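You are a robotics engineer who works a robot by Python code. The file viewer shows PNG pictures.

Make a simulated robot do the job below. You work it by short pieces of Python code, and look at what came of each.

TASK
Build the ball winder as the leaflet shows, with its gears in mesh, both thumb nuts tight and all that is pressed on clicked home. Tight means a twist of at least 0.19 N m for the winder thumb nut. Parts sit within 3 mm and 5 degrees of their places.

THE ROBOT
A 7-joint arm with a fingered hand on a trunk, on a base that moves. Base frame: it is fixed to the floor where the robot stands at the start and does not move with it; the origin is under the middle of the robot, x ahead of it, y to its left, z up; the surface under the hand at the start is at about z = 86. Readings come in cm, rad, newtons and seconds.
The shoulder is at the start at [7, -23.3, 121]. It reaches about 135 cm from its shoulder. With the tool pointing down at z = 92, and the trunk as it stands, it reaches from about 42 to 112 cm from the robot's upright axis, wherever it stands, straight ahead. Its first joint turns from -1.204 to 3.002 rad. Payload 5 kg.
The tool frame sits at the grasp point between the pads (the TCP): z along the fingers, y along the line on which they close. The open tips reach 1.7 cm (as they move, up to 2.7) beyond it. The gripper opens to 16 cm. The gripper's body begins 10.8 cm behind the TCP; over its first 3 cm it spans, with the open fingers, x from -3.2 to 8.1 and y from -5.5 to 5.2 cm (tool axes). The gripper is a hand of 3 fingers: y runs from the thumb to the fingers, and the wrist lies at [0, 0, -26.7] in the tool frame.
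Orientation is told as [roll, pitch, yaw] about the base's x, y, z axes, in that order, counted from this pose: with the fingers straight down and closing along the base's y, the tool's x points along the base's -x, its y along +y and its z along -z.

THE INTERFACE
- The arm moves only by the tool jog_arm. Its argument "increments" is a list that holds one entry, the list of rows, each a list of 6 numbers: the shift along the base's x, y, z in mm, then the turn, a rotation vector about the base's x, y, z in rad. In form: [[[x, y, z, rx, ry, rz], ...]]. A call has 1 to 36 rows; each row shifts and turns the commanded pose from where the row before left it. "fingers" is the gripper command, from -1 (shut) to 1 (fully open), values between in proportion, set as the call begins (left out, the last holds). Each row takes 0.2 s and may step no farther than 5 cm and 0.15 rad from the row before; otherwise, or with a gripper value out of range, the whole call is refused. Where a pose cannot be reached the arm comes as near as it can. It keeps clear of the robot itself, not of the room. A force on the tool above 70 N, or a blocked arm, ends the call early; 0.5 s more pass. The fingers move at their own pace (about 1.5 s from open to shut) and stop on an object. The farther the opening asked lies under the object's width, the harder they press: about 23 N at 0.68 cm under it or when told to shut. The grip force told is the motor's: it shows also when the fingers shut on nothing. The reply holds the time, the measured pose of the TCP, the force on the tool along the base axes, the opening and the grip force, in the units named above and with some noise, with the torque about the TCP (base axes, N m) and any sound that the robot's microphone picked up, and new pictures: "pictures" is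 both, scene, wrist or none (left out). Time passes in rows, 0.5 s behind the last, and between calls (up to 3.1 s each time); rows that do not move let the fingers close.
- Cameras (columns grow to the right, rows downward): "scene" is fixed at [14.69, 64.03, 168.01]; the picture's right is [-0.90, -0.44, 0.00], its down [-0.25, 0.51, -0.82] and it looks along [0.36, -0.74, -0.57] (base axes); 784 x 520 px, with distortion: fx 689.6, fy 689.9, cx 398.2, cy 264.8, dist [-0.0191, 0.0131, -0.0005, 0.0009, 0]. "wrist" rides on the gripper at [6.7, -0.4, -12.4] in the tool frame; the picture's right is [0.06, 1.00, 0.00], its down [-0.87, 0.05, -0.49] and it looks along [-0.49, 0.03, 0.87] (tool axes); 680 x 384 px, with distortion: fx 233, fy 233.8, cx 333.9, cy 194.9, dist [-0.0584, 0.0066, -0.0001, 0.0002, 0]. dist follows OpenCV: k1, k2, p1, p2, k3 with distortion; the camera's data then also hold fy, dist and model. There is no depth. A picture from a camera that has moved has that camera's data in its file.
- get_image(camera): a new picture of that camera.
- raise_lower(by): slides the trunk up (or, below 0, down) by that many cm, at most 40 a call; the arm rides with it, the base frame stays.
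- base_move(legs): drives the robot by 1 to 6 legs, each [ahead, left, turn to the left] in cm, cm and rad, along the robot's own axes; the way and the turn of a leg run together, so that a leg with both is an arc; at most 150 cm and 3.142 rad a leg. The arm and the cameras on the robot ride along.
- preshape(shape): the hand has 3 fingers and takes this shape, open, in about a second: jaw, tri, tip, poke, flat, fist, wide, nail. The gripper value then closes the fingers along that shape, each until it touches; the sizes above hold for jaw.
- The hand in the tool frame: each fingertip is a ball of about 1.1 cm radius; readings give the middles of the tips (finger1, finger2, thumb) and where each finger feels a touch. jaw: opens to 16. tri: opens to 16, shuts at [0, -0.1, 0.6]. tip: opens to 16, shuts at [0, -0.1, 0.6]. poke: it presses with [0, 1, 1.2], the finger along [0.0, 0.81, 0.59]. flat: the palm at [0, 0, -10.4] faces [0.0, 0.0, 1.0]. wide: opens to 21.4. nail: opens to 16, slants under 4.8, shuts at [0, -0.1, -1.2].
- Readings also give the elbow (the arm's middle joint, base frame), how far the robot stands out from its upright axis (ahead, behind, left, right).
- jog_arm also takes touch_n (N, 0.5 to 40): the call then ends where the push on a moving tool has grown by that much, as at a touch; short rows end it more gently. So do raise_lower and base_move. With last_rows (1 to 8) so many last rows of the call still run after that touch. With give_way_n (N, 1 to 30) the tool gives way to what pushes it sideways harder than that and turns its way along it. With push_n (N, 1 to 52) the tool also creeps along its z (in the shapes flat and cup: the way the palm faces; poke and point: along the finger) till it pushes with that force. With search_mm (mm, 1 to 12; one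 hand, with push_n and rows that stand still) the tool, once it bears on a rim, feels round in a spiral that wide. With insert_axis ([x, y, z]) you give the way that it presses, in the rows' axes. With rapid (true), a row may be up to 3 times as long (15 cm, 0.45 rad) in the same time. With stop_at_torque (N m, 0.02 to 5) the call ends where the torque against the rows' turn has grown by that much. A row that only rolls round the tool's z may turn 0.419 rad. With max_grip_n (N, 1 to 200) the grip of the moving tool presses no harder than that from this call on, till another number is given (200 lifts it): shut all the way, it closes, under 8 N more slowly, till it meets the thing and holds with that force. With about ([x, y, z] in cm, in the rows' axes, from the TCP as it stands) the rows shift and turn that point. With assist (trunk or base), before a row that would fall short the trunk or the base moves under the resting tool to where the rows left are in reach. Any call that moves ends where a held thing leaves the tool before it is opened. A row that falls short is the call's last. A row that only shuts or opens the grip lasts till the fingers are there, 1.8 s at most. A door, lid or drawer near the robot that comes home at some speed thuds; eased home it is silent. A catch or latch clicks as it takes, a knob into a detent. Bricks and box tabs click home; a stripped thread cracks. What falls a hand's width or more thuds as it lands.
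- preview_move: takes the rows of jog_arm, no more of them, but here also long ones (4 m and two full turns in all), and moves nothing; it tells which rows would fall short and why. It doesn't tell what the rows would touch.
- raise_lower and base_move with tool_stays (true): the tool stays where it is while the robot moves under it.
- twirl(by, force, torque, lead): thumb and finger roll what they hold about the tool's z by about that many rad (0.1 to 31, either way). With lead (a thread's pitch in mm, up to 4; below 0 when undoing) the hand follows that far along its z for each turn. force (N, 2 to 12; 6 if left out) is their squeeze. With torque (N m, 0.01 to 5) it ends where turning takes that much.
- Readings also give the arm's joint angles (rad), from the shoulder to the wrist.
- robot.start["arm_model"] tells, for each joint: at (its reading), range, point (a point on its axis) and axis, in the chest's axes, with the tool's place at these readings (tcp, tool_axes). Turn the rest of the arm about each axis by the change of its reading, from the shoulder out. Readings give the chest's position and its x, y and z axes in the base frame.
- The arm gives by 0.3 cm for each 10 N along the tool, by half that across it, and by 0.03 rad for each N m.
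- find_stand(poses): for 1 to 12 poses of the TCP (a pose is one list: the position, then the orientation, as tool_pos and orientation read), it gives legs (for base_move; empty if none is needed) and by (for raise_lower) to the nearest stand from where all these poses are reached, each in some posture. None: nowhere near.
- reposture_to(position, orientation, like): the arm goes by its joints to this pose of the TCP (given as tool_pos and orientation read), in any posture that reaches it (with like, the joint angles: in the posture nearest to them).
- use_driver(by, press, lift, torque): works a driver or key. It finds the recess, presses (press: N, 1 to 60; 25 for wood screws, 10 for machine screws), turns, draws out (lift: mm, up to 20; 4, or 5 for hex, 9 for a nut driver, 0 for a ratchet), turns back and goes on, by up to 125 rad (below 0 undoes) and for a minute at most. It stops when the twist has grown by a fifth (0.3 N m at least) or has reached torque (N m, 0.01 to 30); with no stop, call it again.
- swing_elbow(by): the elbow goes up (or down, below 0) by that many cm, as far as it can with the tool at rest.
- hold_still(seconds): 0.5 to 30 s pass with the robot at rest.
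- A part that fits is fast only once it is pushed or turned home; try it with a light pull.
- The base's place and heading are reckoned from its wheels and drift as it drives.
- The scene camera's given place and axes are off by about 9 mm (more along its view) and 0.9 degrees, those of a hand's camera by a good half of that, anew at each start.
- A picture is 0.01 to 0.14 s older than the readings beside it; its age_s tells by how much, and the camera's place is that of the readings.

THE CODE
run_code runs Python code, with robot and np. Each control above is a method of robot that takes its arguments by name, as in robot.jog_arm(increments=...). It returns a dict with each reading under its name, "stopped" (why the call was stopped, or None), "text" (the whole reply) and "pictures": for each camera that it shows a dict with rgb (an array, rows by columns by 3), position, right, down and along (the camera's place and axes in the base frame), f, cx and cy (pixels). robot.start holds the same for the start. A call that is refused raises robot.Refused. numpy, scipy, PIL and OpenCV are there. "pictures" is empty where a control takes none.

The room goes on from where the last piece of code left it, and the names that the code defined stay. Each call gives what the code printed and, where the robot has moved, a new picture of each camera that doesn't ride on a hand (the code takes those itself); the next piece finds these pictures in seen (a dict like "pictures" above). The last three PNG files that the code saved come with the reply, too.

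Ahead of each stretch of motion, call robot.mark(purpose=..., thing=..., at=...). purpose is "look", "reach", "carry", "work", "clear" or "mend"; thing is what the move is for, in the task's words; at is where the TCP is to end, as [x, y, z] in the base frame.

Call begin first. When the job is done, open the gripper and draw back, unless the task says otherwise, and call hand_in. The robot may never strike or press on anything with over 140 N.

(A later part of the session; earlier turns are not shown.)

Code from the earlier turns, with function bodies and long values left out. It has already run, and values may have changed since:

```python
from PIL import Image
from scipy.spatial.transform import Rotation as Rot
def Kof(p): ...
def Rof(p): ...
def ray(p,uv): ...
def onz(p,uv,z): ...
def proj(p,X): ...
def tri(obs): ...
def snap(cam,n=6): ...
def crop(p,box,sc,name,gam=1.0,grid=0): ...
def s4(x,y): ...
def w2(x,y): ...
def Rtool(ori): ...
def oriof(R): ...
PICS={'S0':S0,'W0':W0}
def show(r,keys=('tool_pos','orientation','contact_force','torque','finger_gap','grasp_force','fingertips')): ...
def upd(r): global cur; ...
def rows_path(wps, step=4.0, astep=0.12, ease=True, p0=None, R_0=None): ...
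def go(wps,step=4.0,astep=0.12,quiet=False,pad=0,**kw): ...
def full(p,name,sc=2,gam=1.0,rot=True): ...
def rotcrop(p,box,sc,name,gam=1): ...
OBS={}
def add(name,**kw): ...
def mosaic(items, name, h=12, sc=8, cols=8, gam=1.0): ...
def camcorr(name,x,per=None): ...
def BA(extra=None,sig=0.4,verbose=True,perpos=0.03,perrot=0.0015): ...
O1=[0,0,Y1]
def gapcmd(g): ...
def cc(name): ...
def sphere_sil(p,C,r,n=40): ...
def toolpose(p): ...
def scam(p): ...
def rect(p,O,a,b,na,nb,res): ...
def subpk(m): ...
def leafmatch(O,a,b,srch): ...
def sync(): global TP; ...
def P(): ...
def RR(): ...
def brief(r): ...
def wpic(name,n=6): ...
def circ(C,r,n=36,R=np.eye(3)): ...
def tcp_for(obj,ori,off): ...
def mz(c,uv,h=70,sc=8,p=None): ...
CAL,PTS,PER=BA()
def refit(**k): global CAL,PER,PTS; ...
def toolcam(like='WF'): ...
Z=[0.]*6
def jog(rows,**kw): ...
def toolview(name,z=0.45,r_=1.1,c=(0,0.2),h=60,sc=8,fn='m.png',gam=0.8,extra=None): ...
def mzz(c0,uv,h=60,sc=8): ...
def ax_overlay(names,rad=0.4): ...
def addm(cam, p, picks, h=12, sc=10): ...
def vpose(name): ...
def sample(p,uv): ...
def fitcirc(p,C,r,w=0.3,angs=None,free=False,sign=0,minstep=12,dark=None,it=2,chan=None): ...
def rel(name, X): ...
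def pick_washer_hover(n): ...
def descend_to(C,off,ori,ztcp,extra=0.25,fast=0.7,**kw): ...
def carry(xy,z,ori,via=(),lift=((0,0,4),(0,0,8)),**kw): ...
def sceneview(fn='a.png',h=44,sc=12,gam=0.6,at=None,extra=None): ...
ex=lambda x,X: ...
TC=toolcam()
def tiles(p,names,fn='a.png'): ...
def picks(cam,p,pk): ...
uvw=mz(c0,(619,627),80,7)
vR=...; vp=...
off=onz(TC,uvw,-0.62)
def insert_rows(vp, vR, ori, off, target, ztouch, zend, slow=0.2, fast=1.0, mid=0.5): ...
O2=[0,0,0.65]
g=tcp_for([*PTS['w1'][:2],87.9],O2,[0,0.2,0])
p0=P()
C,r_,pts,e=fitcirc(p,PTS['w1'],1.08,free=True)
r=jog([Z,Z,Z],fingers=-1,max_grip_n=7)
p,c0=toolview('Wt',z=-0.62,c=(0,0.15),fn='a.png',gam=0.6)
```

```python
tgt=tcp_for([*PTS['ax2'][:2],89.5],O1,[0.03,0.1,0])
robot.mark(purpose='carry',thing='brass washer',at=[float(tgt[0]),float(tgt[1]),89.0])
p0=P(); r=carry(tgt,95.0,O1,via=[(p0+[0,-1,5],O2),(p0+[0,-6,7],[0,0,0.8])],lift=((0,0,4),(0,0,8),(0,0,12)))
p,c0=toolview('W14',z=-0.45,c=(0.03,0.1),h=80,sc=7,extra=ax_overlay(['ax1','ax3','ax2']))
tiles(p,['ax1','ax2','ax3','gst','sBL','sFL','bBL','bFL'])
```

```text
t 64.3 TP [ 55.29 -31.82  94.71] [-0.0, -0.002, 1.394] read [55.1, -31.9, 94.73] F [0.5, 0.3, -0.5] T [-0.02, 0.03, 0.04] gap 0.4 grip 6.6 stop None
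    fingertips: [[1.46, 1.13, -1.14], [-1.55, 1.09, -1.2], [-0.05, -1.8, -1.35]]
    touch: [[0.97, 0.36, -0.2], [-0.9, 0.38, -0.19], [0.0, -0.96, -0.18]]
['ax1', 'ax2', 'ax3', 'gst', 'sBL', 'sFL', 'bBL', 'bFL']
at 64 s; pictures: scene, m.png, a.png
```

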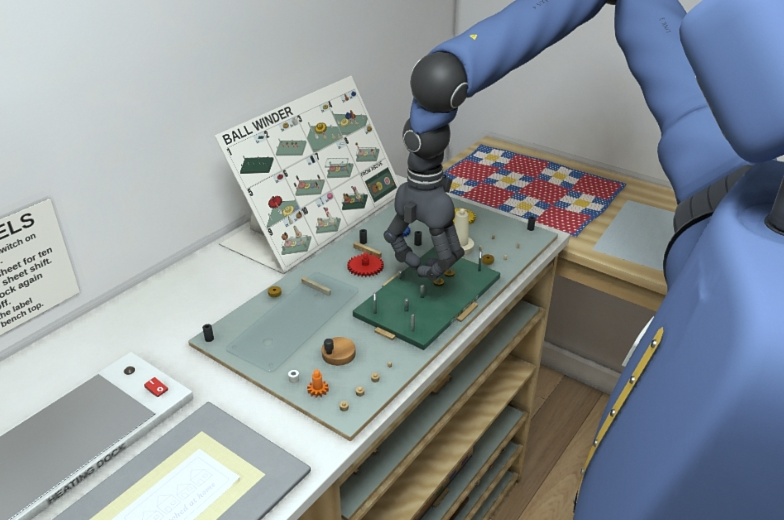

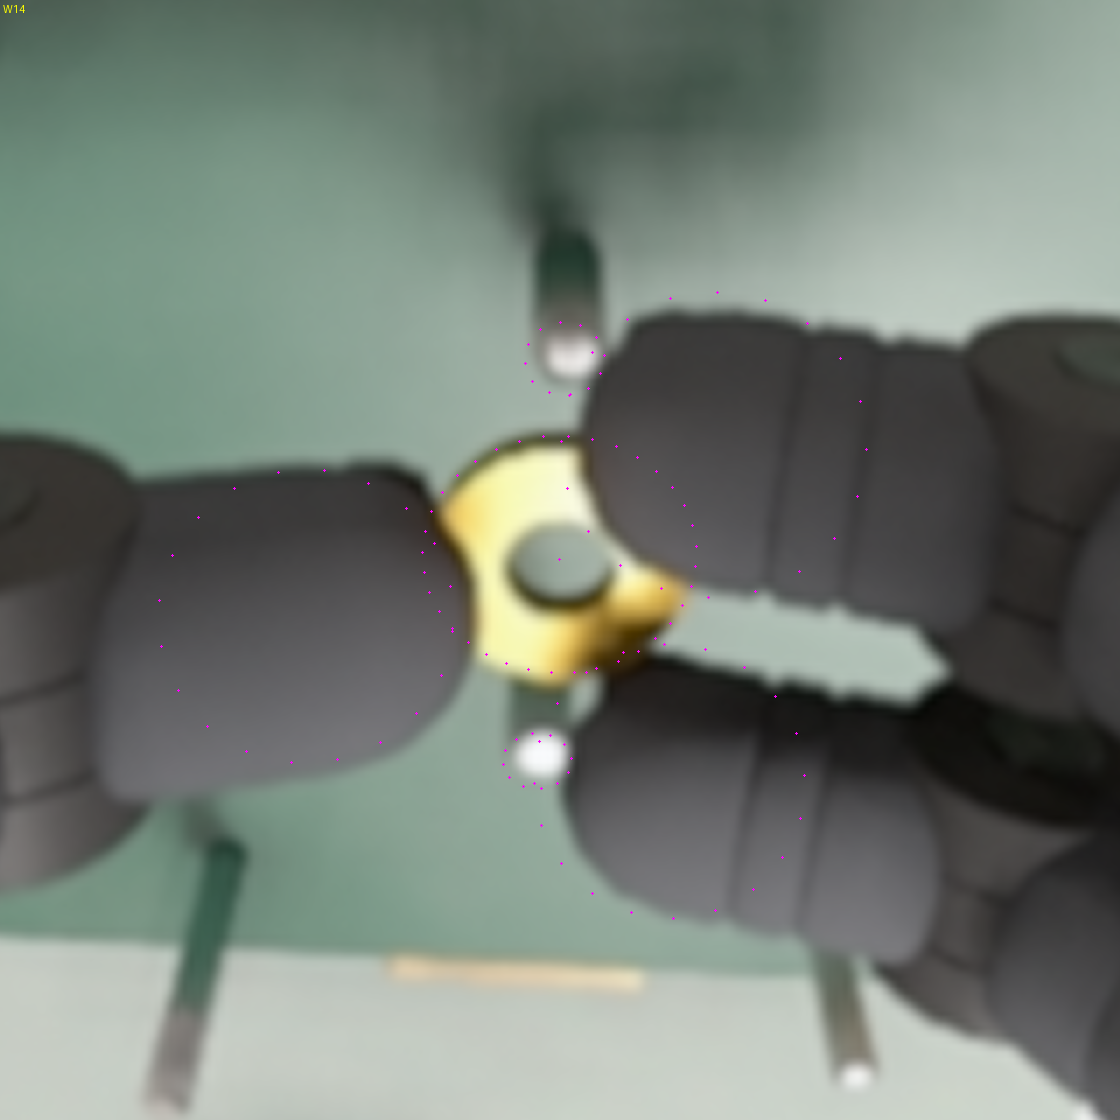

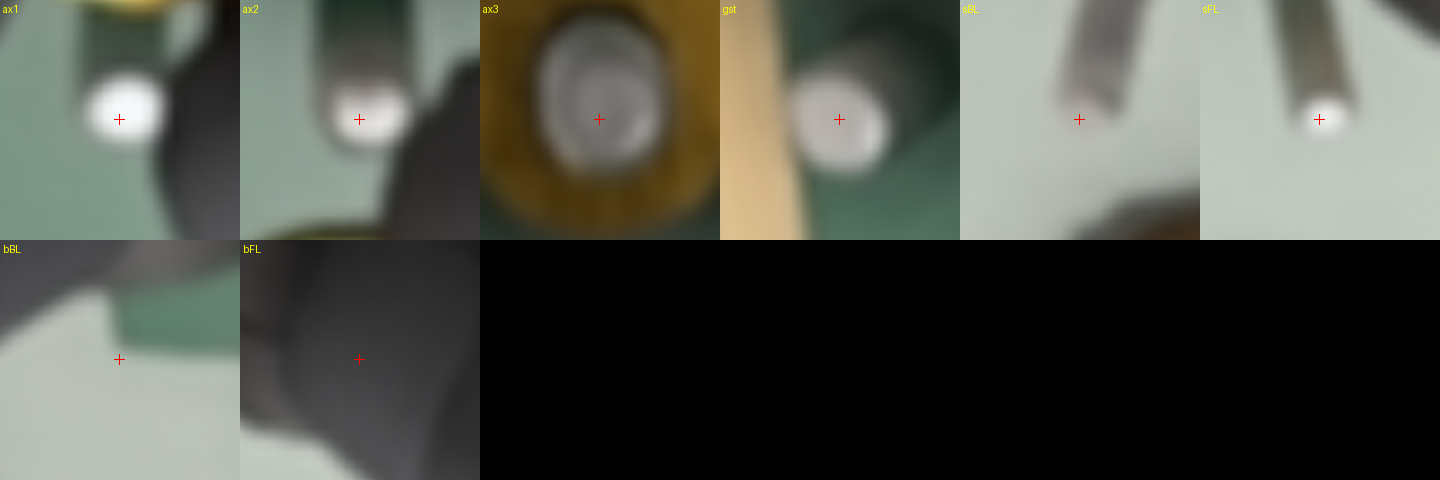

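```python
uvw=mz(c0,(561,567),80,7)
vp,vR=picks('W14',p,{'ax1':(6,-11),'ax2':(10,-8),'ax3':(8,-8),'gst':(0,5),'sBL':(5,-6),'sFL':(4,-3),'bBL':(-2,-10)})
off=onz(TC,uvw,-0.5); print(off,vp,oriof(vR).round(4).tolist())
r=jog(insert_rows(vp,vR,O1,[off[0],off[1],-0.15],PTS['ax2']+[0,0.03,0],PTS['ax2'][2]-0.15,88.95),touch_n=4.0)
p,c0=toolview('Wt',z=-0.5,c=off[:2],gam=0.7,extra=ax_overlay(['ax2']))
```

```text
W14 res {'ax1': [-0.1, 0.4], 'ax2': [-0.3, 0.1], 'ax3': [-0.0, -0.0], 'gst': [0.2, -0.6], 'sBL': [-0.0, -0.0], 'sFL': [0.0, -0.2], 'bBL': [0.4, 0.3]}
[-0.01  0.1  -0.5 ] [ 55.33 -31.79  94.71] [0.0001, -0.0038, 1.394]
shift [-0.1  -0.09 -3.57]
t 67.9 TP [ 55.1  -31.92  89.22] [-0.002, -0.001, 1.394] read [55.01, -32.05, 89.05] F [1.6, 0.5, -0.3] T [0.03, 0.0, 0.05] gap 0.4 grip 6.9 stop None
    fingertips: [[1.53, 1.0, -1.06], [-1.55, 1.09, -1.2], [-0.02, -1.81, -1.25]]
    touch: [[0.93, 0.31, -0.13], [-0.89, 0.44, -0.16], [0.0, -0.96, -0.22]]
at 68 s; pictures: scene, m.png
```

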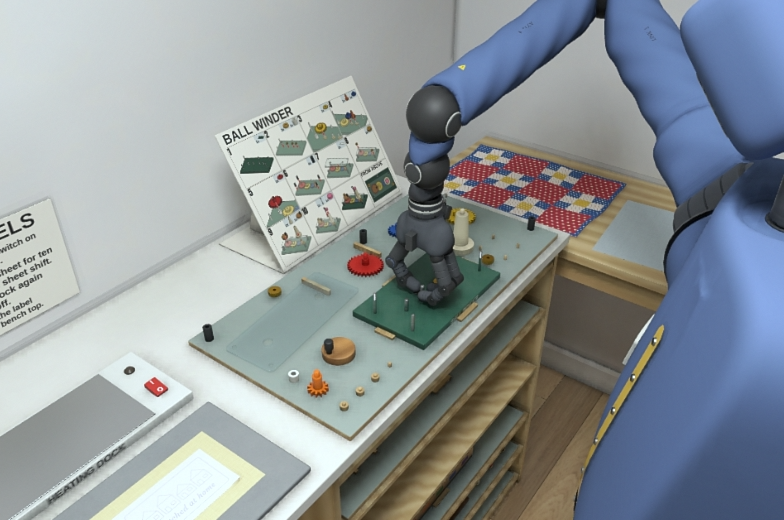

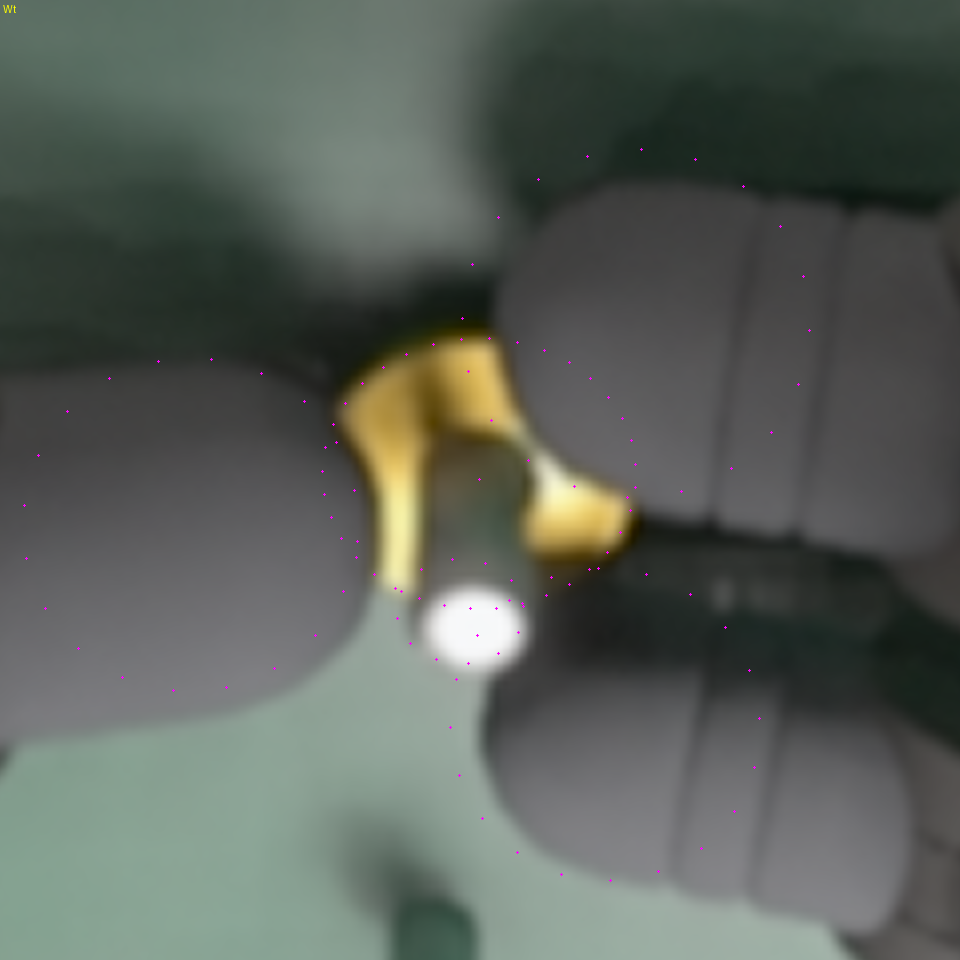

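```python
robot.mark(purpose='clear',thing='brass washer',at=[55.1,-32,95])
r=jog([Z,Z],fingers=gapcmd(2.8),max_grip_n=200)
from PIL import ImageDraw
def ortho(p,x0,x1,y0,y1,z,res=0.04,gam=0.9,grid=2):
    # picture up = +x, picture left = +y
    na=int((y1-y0)/res); nb=int((x1-x0)/res)
    im=rect(p,np.array([x1,y1,z]),np.array([0,-1.,0]),np.array([-1.,0,0]),na,nb,res)
    im=Image.fromarray(np.clip(255*(np.clip(im,0,255)/255)**gam,0,255).astype(np.uint8)); d=ImageDraw.Draw(im)
    for x in range(int(np.ceil(x0)),int(x1)+1):
        for y in range(int(np.ceil(y0)),int(y1)+1):
            if x%grid==0 and y%grid==0:
                u,v=(y1-y)/res,(x1-x)/res; d.line([u-2,v,u+2,v],fill=(255,0,255)); d.line([u,v-2,u,v+2],fill=(255,0,255))
        if x%grid==0: d.text((2,(x1-x)/res-5),str(x),fill=(255,0,0))
    for y in range(int(np.ceil(y0)),int(y1)+1):
        if y%grid==0: d.text(((y1-y)/res-8,2),str(y),fill=(255,0,0))
    return im
ortho(cc('WA'),54,88,-32,3,87.6,res=0.03).save('a.png')
ortho(cc('S0'),54,88,-32,3,87.6,res=0.03).save('b.png')
```

```text
t 69.2 TP [ 55.06 -31.94  89.22] [-0.002, -0.001, 1.394] read [54.97, -32.07, 89.05] F [-0.1, 0.8, -1.1] T [-0.03, -0.01, 0.0] gap 2.72 grip 0.1 stop None
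    mean force: [0.68, 0.24, -0.06]
    fingertips: [[1.53, 2.43, -1.15], [-1.43, 2.38, -1.15], [0.04, -2.59, -1.27]]
at 69 s; pictures: scene, a.png, b.png
```

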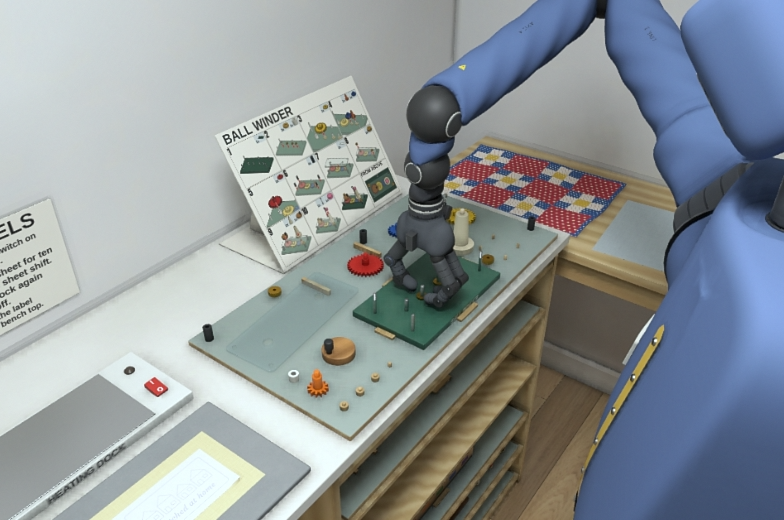

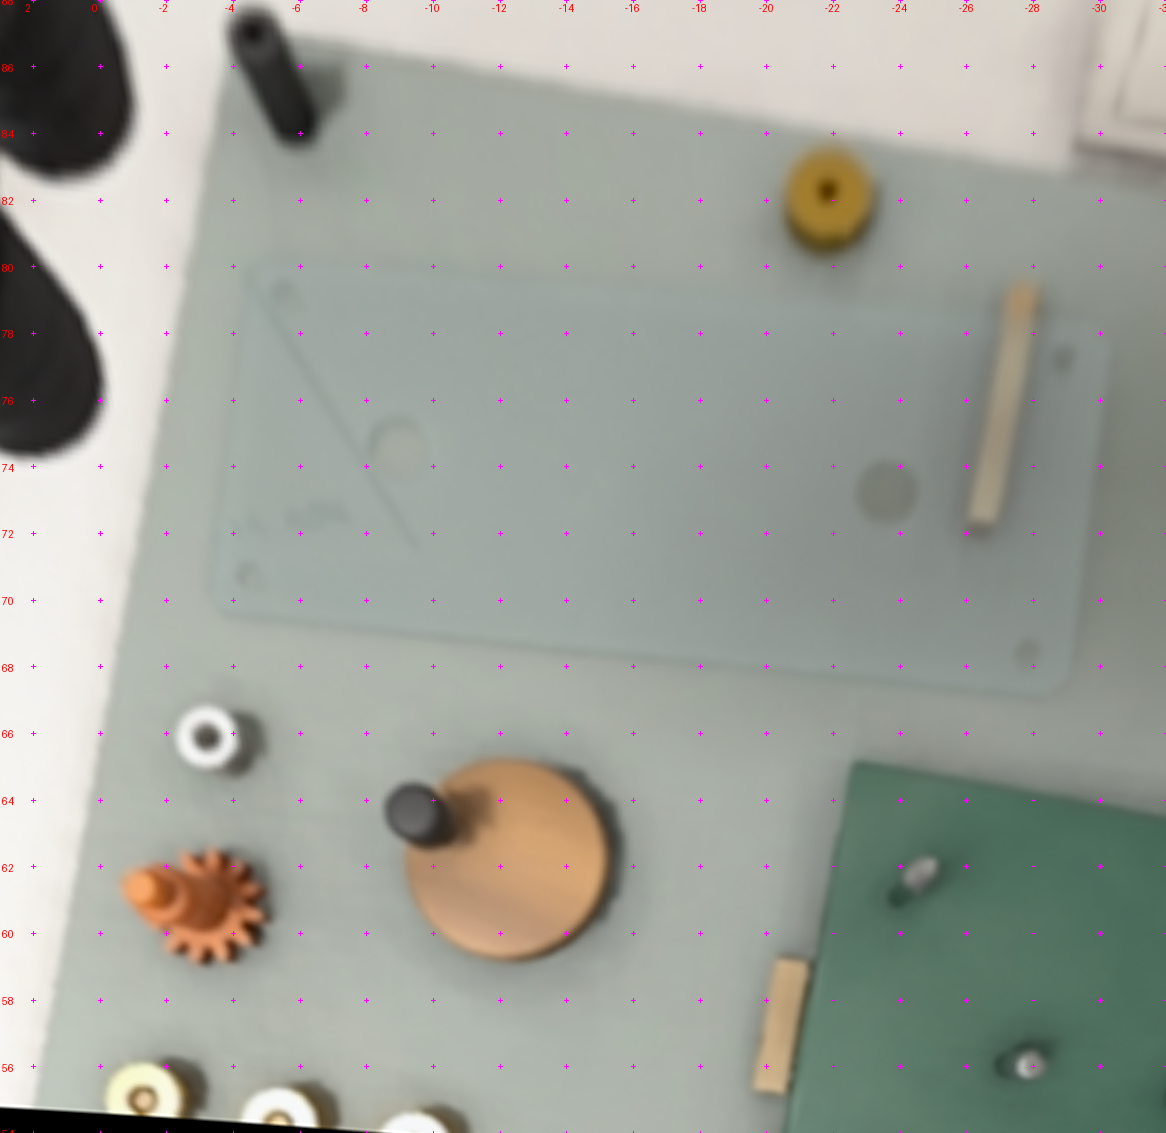

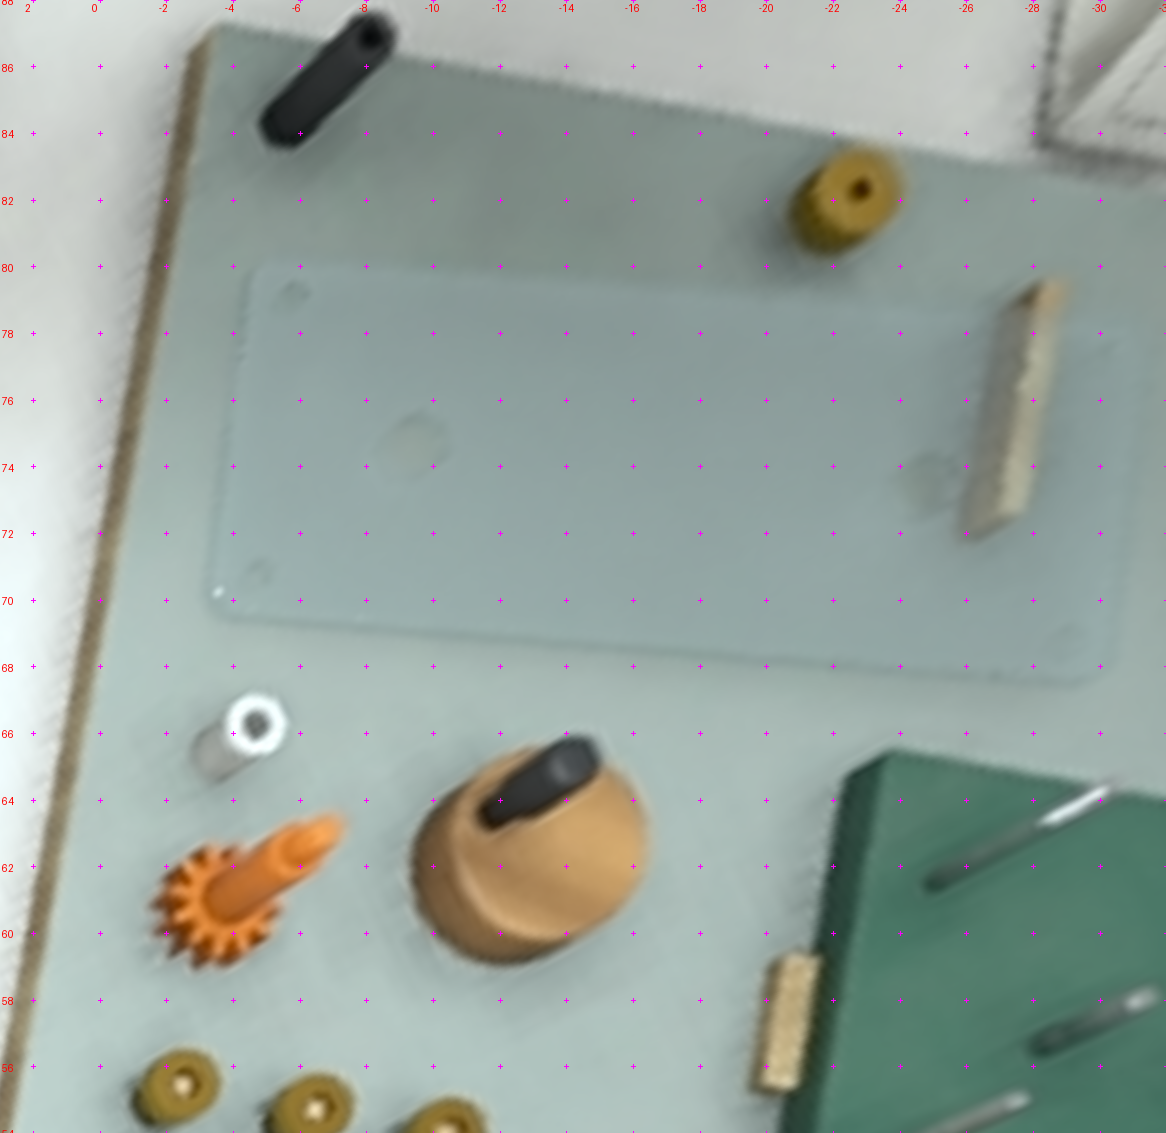

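```python
O3=[0,0,0.14]
g=tcp_for([*PTS['white'][:2],87.3],O3,[0,0.25,0])
robot.mark(purpose='reach',thing='white spacer',at=[float(x) for x in g])
p0=P(); r=go([(p0+[0,0,4],O1),(p0+[1,3,6.2],[0,0,1.3]),(g+[-3,-10,8],[0,0,0.45]),(g+[-0.3,-1,6.5],O3),(g+[0,0,3.8],O3)])
p=wpic('Wh'); C,r_,pts,e=fitcirc(p,PTS['white'],0.9,free=True,sign=-1); print(C,r_,len(pts),e)
mosaic([(p,proj(p,C)[0],'white',proj(p,pts))],'m.png',h=110,sc=5,gam=0.8)
```

```text
t 72.4 TP [65.58 -4.08 90.84] [0.004, 0.008, 0.14] read [65.54, -4.04, 90.72] F [-0.2, 0.3, -0.2] T [0.01, 0.01, 0.0] gap 2.72 grip 0.1 stop None
    fingertips: [[1.53, 2.43, -1.15], [-1.43, 2.38, -1.15], [0.04, -2.59, -1.27]]
[65.53 -3.83 88.69] 0.865788665819942 48 0.004418370841477004
at 72 s; pictures: scene, m.png
```

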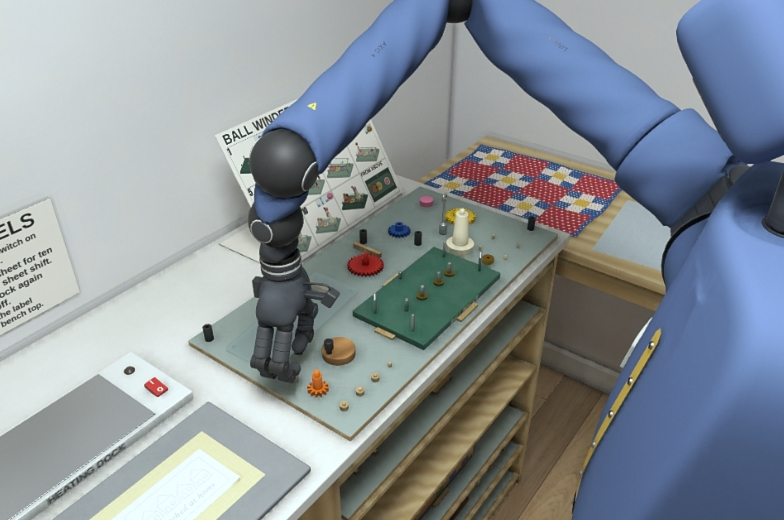

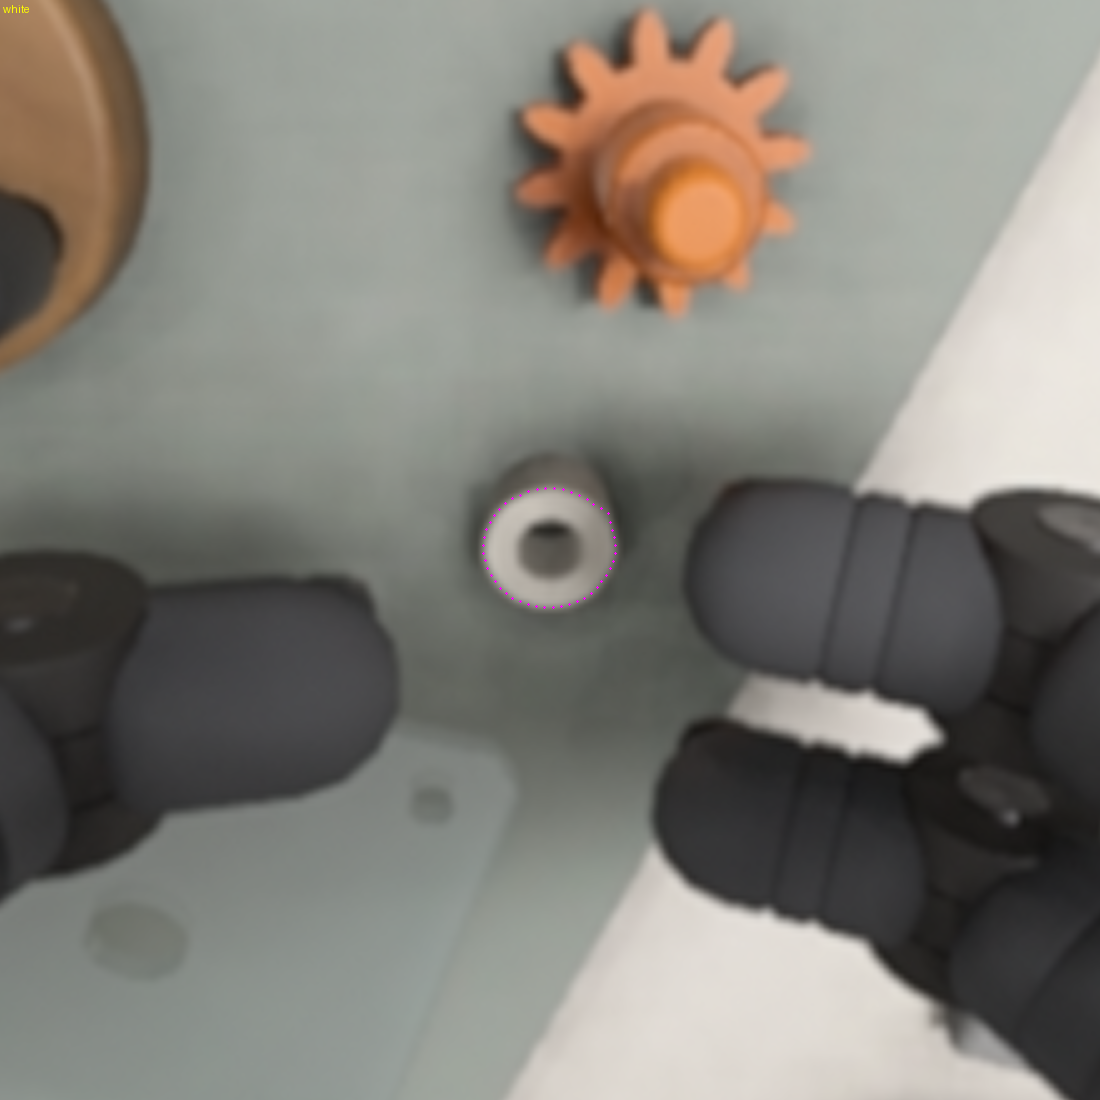

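```python
c0=proj(p,C)[0]; PICS['W15']=PICS['Wh']
OBS['white']['W15']=c0; OBS['otop']['W15']=mz(c0,(699,220),110,5); OBS['cH1']['W15']=mz(c0,(137,940),110,5)
r=descend_to(C,(0,0.25),O3,87.3,extra=0.3,fast=1.0,touch_n=2.0)
p,c0=toolview('Wt',z=-1.45,r_=0.88,c=(0,0.25),fn='m.png',gam=0.6)
```

```text
t 75.3 TP [65.51 -4.07 87.03] [-0.003, -0.006, 0.141] read [65.36, -4.11, 87.06] F [0.4, 0.3, 0.2] T [-0.01, 0.0, -0.02] gap 2.75 grip 0.1 stop stopped in row 8: the force on the tool changed by as much as was asked; the commanded pose now lies on the row's line, as far along as the tool got
    fingertips: [[1.53, 2.43, -1.15], [-1.43, 2.38, -1.15], [0.04, -2.59, -1.27]]
    touch: [-, -, [0.01, -2.62, -0.11]]
    stopped in row 8: the force on the tool changed by as much as was asked; the commanded pose now lies on the row's line, as far along as the tool got
at 75 s; pictures: scene, m.png
```

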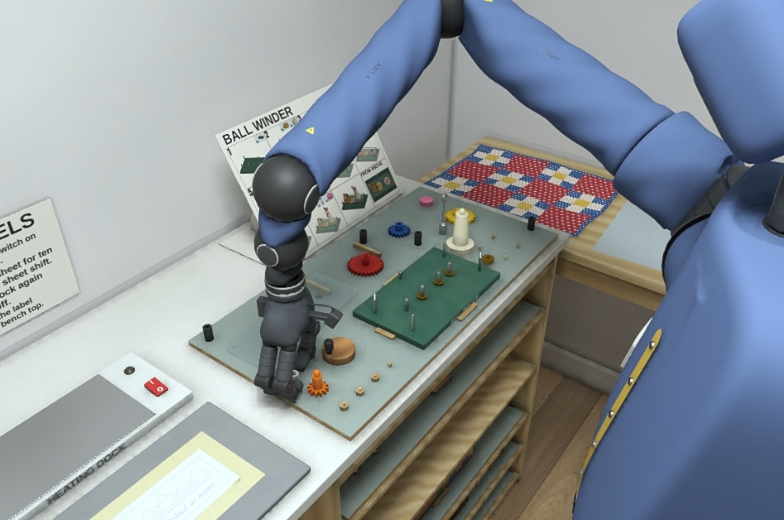

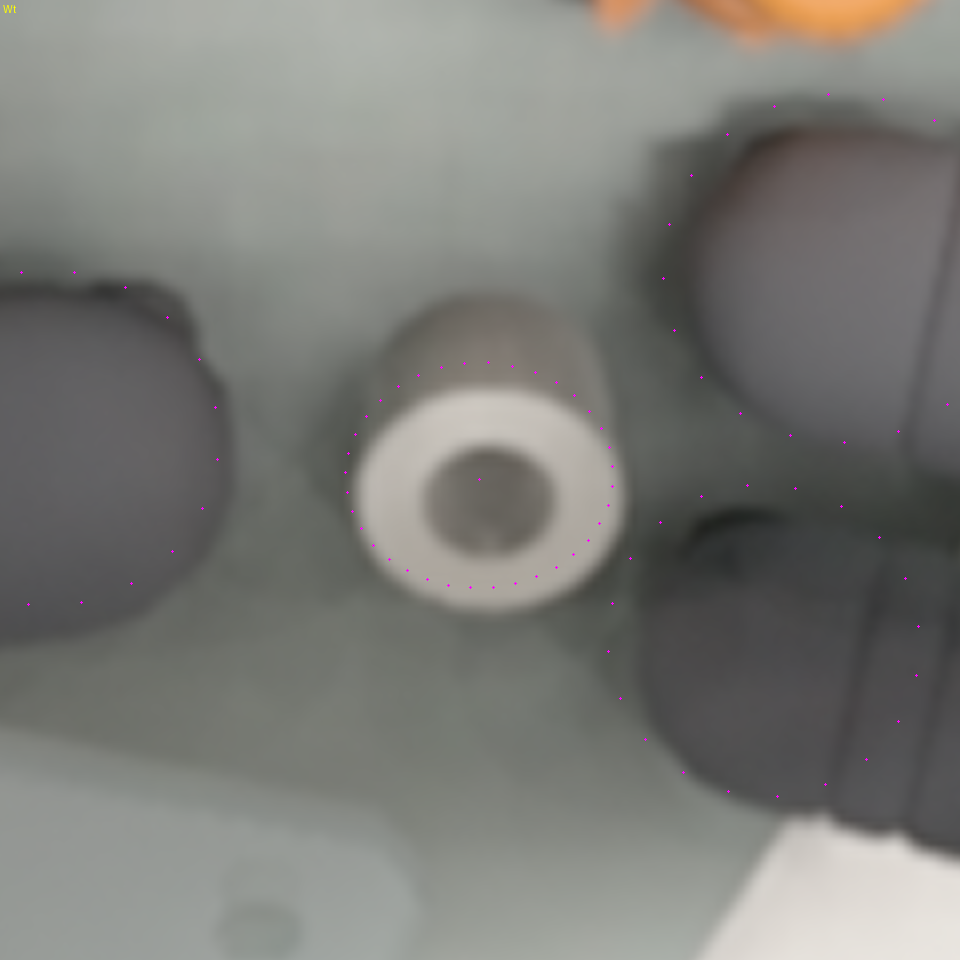

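```python
print(onz(TC,mz(c0,(489,501),60,8),-1.65))
r=jog([[0,0,0.6,0,0,0],Z,Z,Z],fingers=-1,max_grip_n=6)
p,c0=toolview('Wt',z=-1.6,r_=0.88,c=(0,0.25),fn='m.png',gam=0.6)
```

```text
[-0.03  0.31 -1.65]
t 76.6 TP [65.58 -3.91 87.21] [-0.003, -0.005, 0.139] read [65.46, -3.9, 87.17] F [-0.2, -0.5, 0.9] T [0.0, 0.03, 0.0] gap 0.3 grip 4.7 stop None
    mean force: [0.3, -0.07, 0.14]
    fingertips: [[1.45, 0.97, -1.05], [-1.49, 0.94, -1.13], [-0.02, -1.85, -1.16]]
    touch: [[0.65, 0.49, -1.03], [-0.61, 0.7, -1.11], [0.13, -0.75, -1.26]]
at 77 s; pictures: scene, m.png
```

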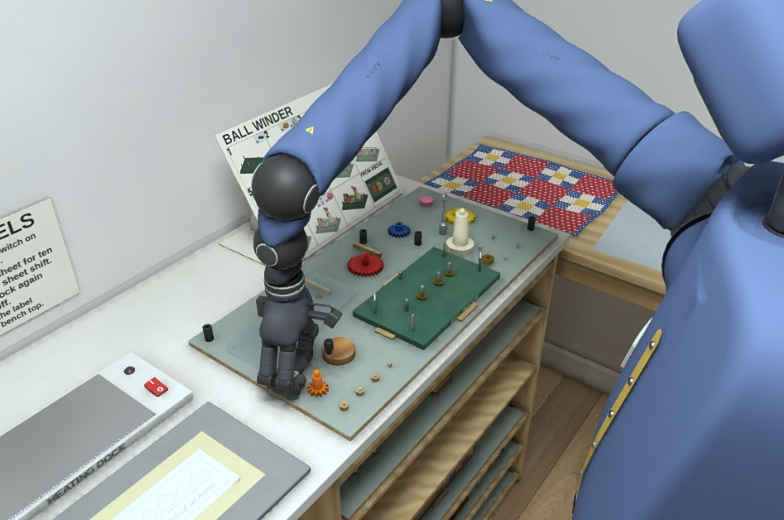

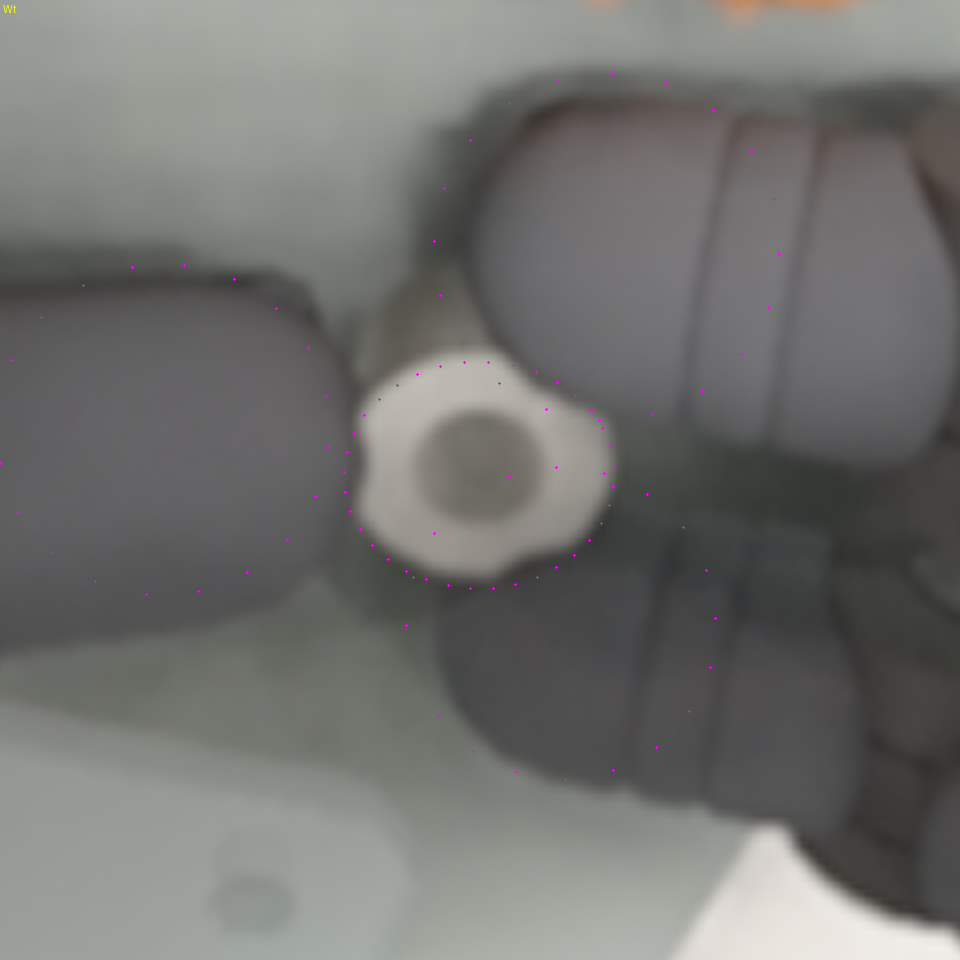

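```python
tgt=tcp_for([*PTS['ax1'][:2],89.5],O1,[0.03,0.24,0])
robot.mark(purpose='carry',thing='white spacer',at=[float(tgt[0]),float(tgt[1]),88.8])
r=jog([[0,0,4,0,0,0],[0,0,8,0,0,0],[0,0,12,0,0,0]])
assert r['stopped'] is None and r['finger_gap']>0.15
p0=P(); r=go([(p0+[0,0,3.5],O3),(p0+[-2,-4,5.5],[0,0,0.35]),([tgt[0],tgt[1],95.1],O1)])
p,c0=toolview('W16',z=-1.45,r_=0.88,c=(0.0,0.24),h=80,sc=7,extra=ax_overlay(['ax1','ax2']))
tiles(p,['ax1','ax2','sBL','sFL','bBL','bFL','otop','white','peg'])
```

```text
t 77.6 TP [65.55 -4.13 89.6 ] [-0.001, -0.008, 0.141] read [65.49, -4.06, 89.47] F [-1.4, -0.3, -0.3] T [-0.01, -0.05, -0.03] gap 0.22 grip 6.0 stop None
    fingertips: [[1.57, 0.89, -1.2], [-1.51, 0.89, -1.31], [-0.01, -1.21, -1.54]]
    touch: [[0.95, 0.61, -1.26], [-0.78, 0.65, -1.29], [0.11, -0.29, -1.42]]
t 80.6 TP [ 56.48 -26.79  95.02] [0.0, 0.004, 1.402] read [56.1, -26.87, 95.12] F [0.3, -0.5, 0.8] T [0.04, 0.0, 0.02] gap 0.22 grip 6.3 stop None
    fingertips: [[1.57, 0.89, -1.2], [-1.49, 0.82, -1.23], [-0.01, -1.21, -1.54]]
    touch: [[0.93, 0.63, -1.34], [-0.79, 0.58, -1.24], [0.09, -0.31, -1.39]]
['ax1', 'ax2', 'sBL', 'sFL', 'bBL', 'bFL', 'otop', 'white', 'peg']
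at 81 s; pictures: scene, m.png, a.png
```

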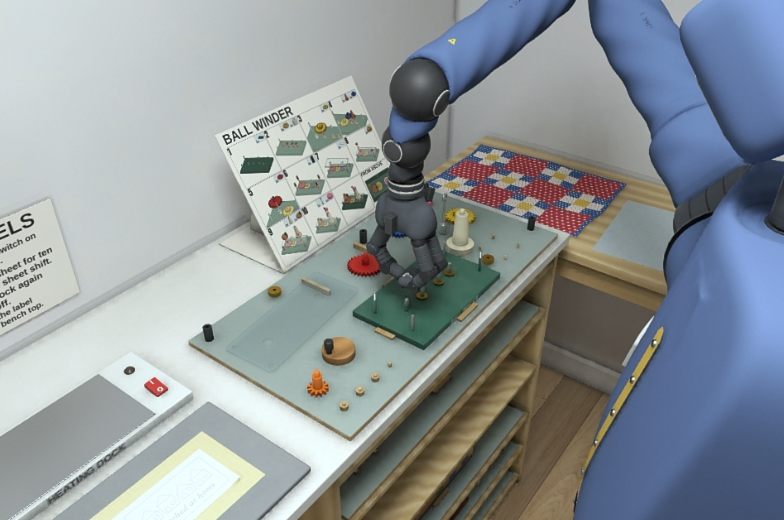

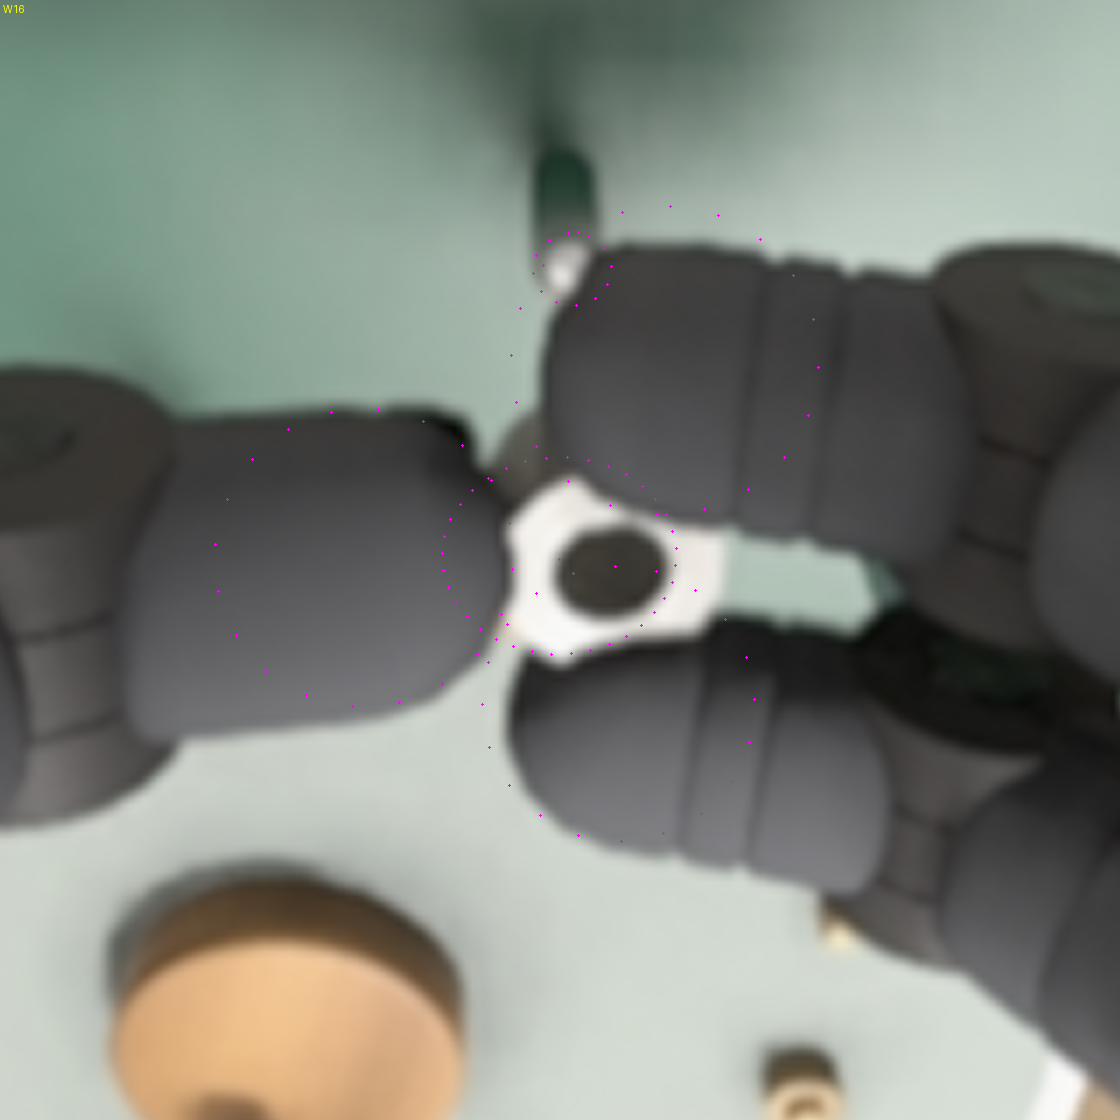

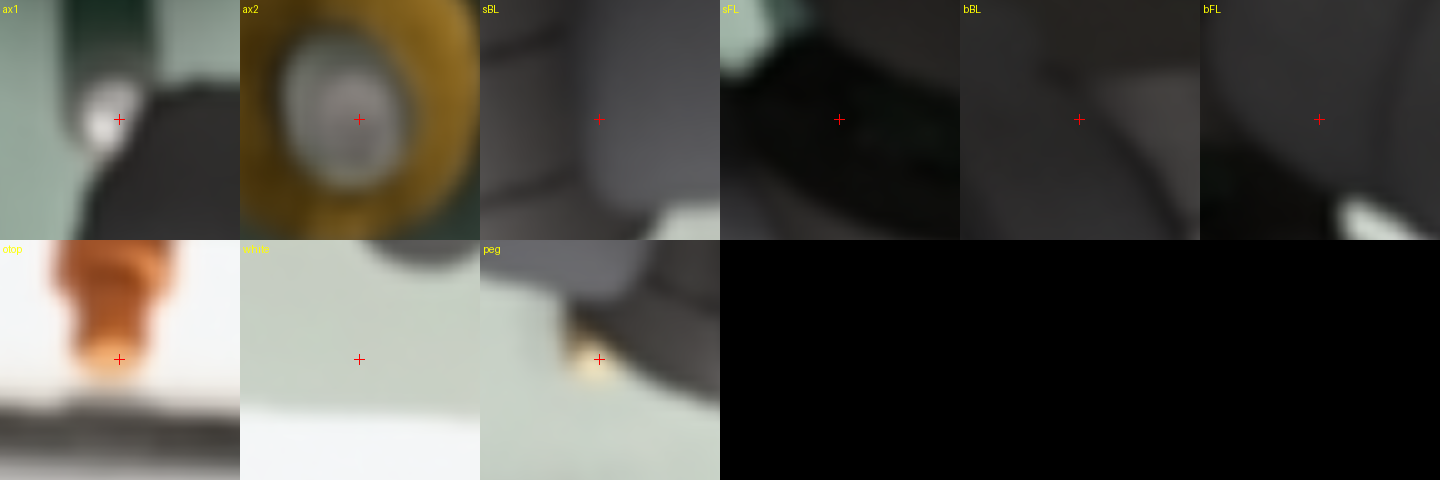

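```python
p=wpic('W16',12); q=dict(TC); q['rgb']=p['rgb']
top=onz(TC,mz(c0,(611,571),80,7),-1.55); print(top)
c1=proj(q,top)[0]
mosaic([(q,c1,'upright',np.vstack([proj(q,circ(top,0.88)),proj(q,circ(top,0.43)),proj(q,circ(top+[0,0,1.55],0.88))]))],'m.png',h=32,sc=16,gam=0.7)
S=sceneview(h=26,sc=20,extra=np.vstack([p['tp']+circ(top+[0,0,1.55],0.88,20)@p['Rt'].T]))
```

```text
[-0.01  0.63 -1.55]
at 81 s; pictures: m.png, a.png
```

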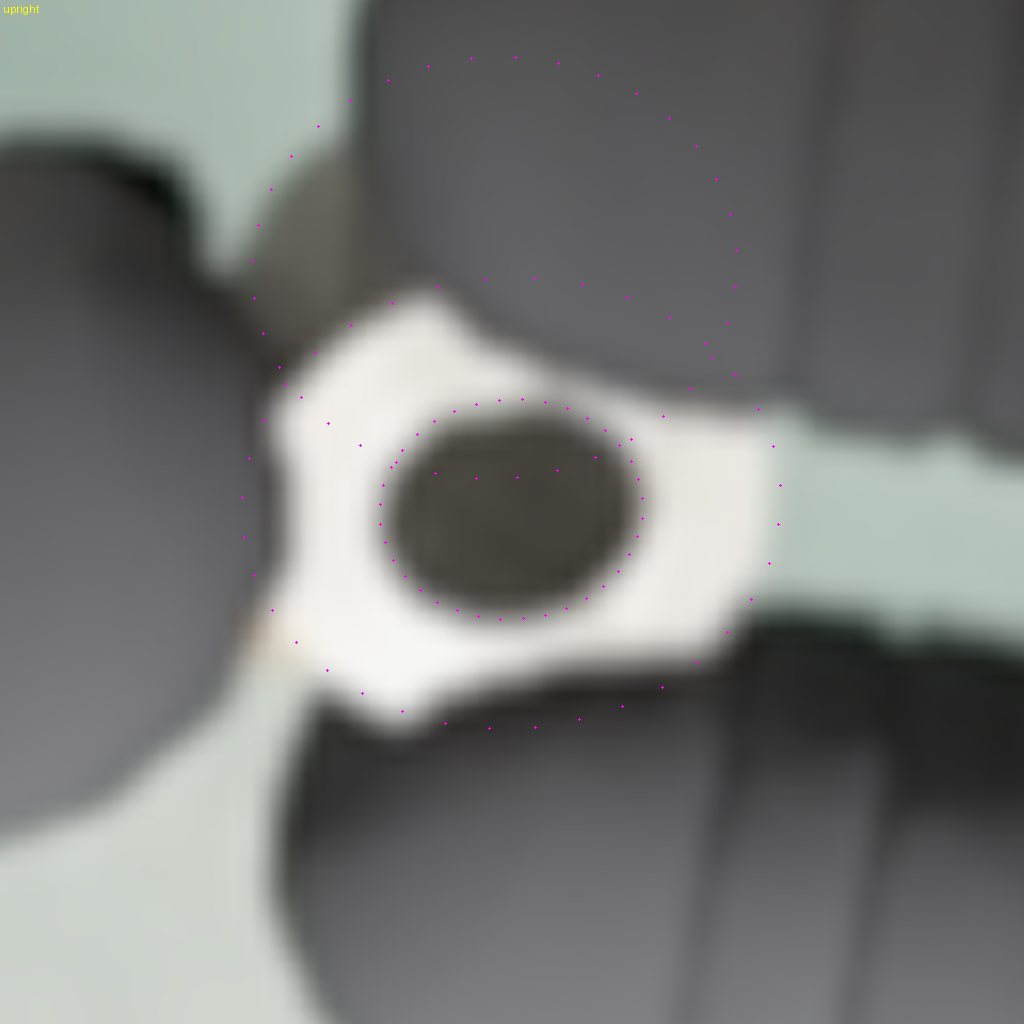

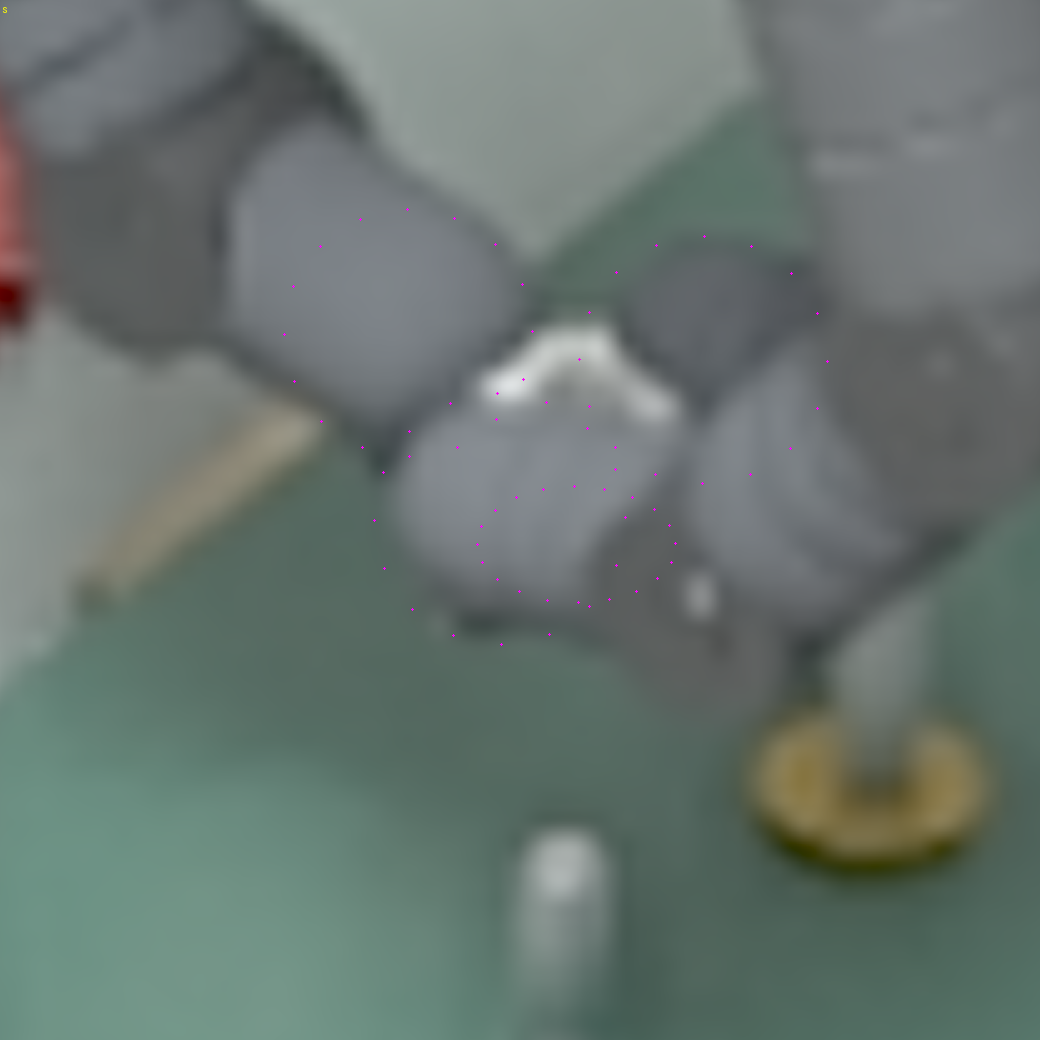

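```python
vp,vR=picks('W16',p,{'ax1':(-6,-2),'ax2':(-6,0),'otop':(-12,0),'peg':(-5,2)})
print(vp,oriof(vR).round(4).tolist(),{k:PTS[k][2].round(2) for k in('tFL','tBL','tBR','bBL','bFL','bFR','bBR','w2','ax1')})
r=jog(insert_rows(vp,vR,O1,[0.0,0.61,-0.15],PTS['ax1']+[0,0.02,0],PTS['ax1'][2]-0.15,88.2,mid=0.35),touch_n=3.5)
p,c0=toolview('Wt',z=-1.55,r_=0.88,c=(0,0.63),gam=0.7,extra=ax_overlay(['ax1']))
```

```text
W16 res {'ax1': [-0.0, 0.1], 'ax2': [0.0, -0.1], 'otop': [0.2, 0.0], 'peg': [-0.1, -0.0]}
[ 56.44 -26.78  95.02] [0.0003, 0.0042, 1.4038] {'tFL': np.float64(87.12), 'tBL': np.float64(87.12), 'tBR': np.float64(87.38), 'bBL': np.float64(88.6), 'bFL': np.float64(88.56), 'bFR': np.float64(88.55), 'bBR': np.float64(88.74), 'w2': np.float64(88.56), 'ax1': np.float64(91.24)}
shift [ 0.19 -0.18 -3.93]
t 85.1 TP [ 56.4  -26.91  88.42] [-0.0, 0.005, 1.392] read [56.41, -27.09, 88.35] F [1.0, -0.3, 0.8] T [0.01, 0.02, 0.0] gap 0.06 grip 6.1 stop stopped in row 16: the force on the tool changed by as much as was asked; the commanded pose now lies on the row's line, as far along as the tool got
    fingertips: [[1.57, 0.89, -1.2], [-1.49, 0.82, -1.23], [-0.03, -1.32, -1.37]]
    touch: [[0.89, 0.61, -1.14], [-0.78, 0.5, -1.34], [0.07, -0.4, -1.4]]
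    stopped in row 16: the force on the tool changed by as much as was asked; the commanded pose now lies on the row's line, as far along as the tool got
at 85 s; pictures: scene, m.png
```

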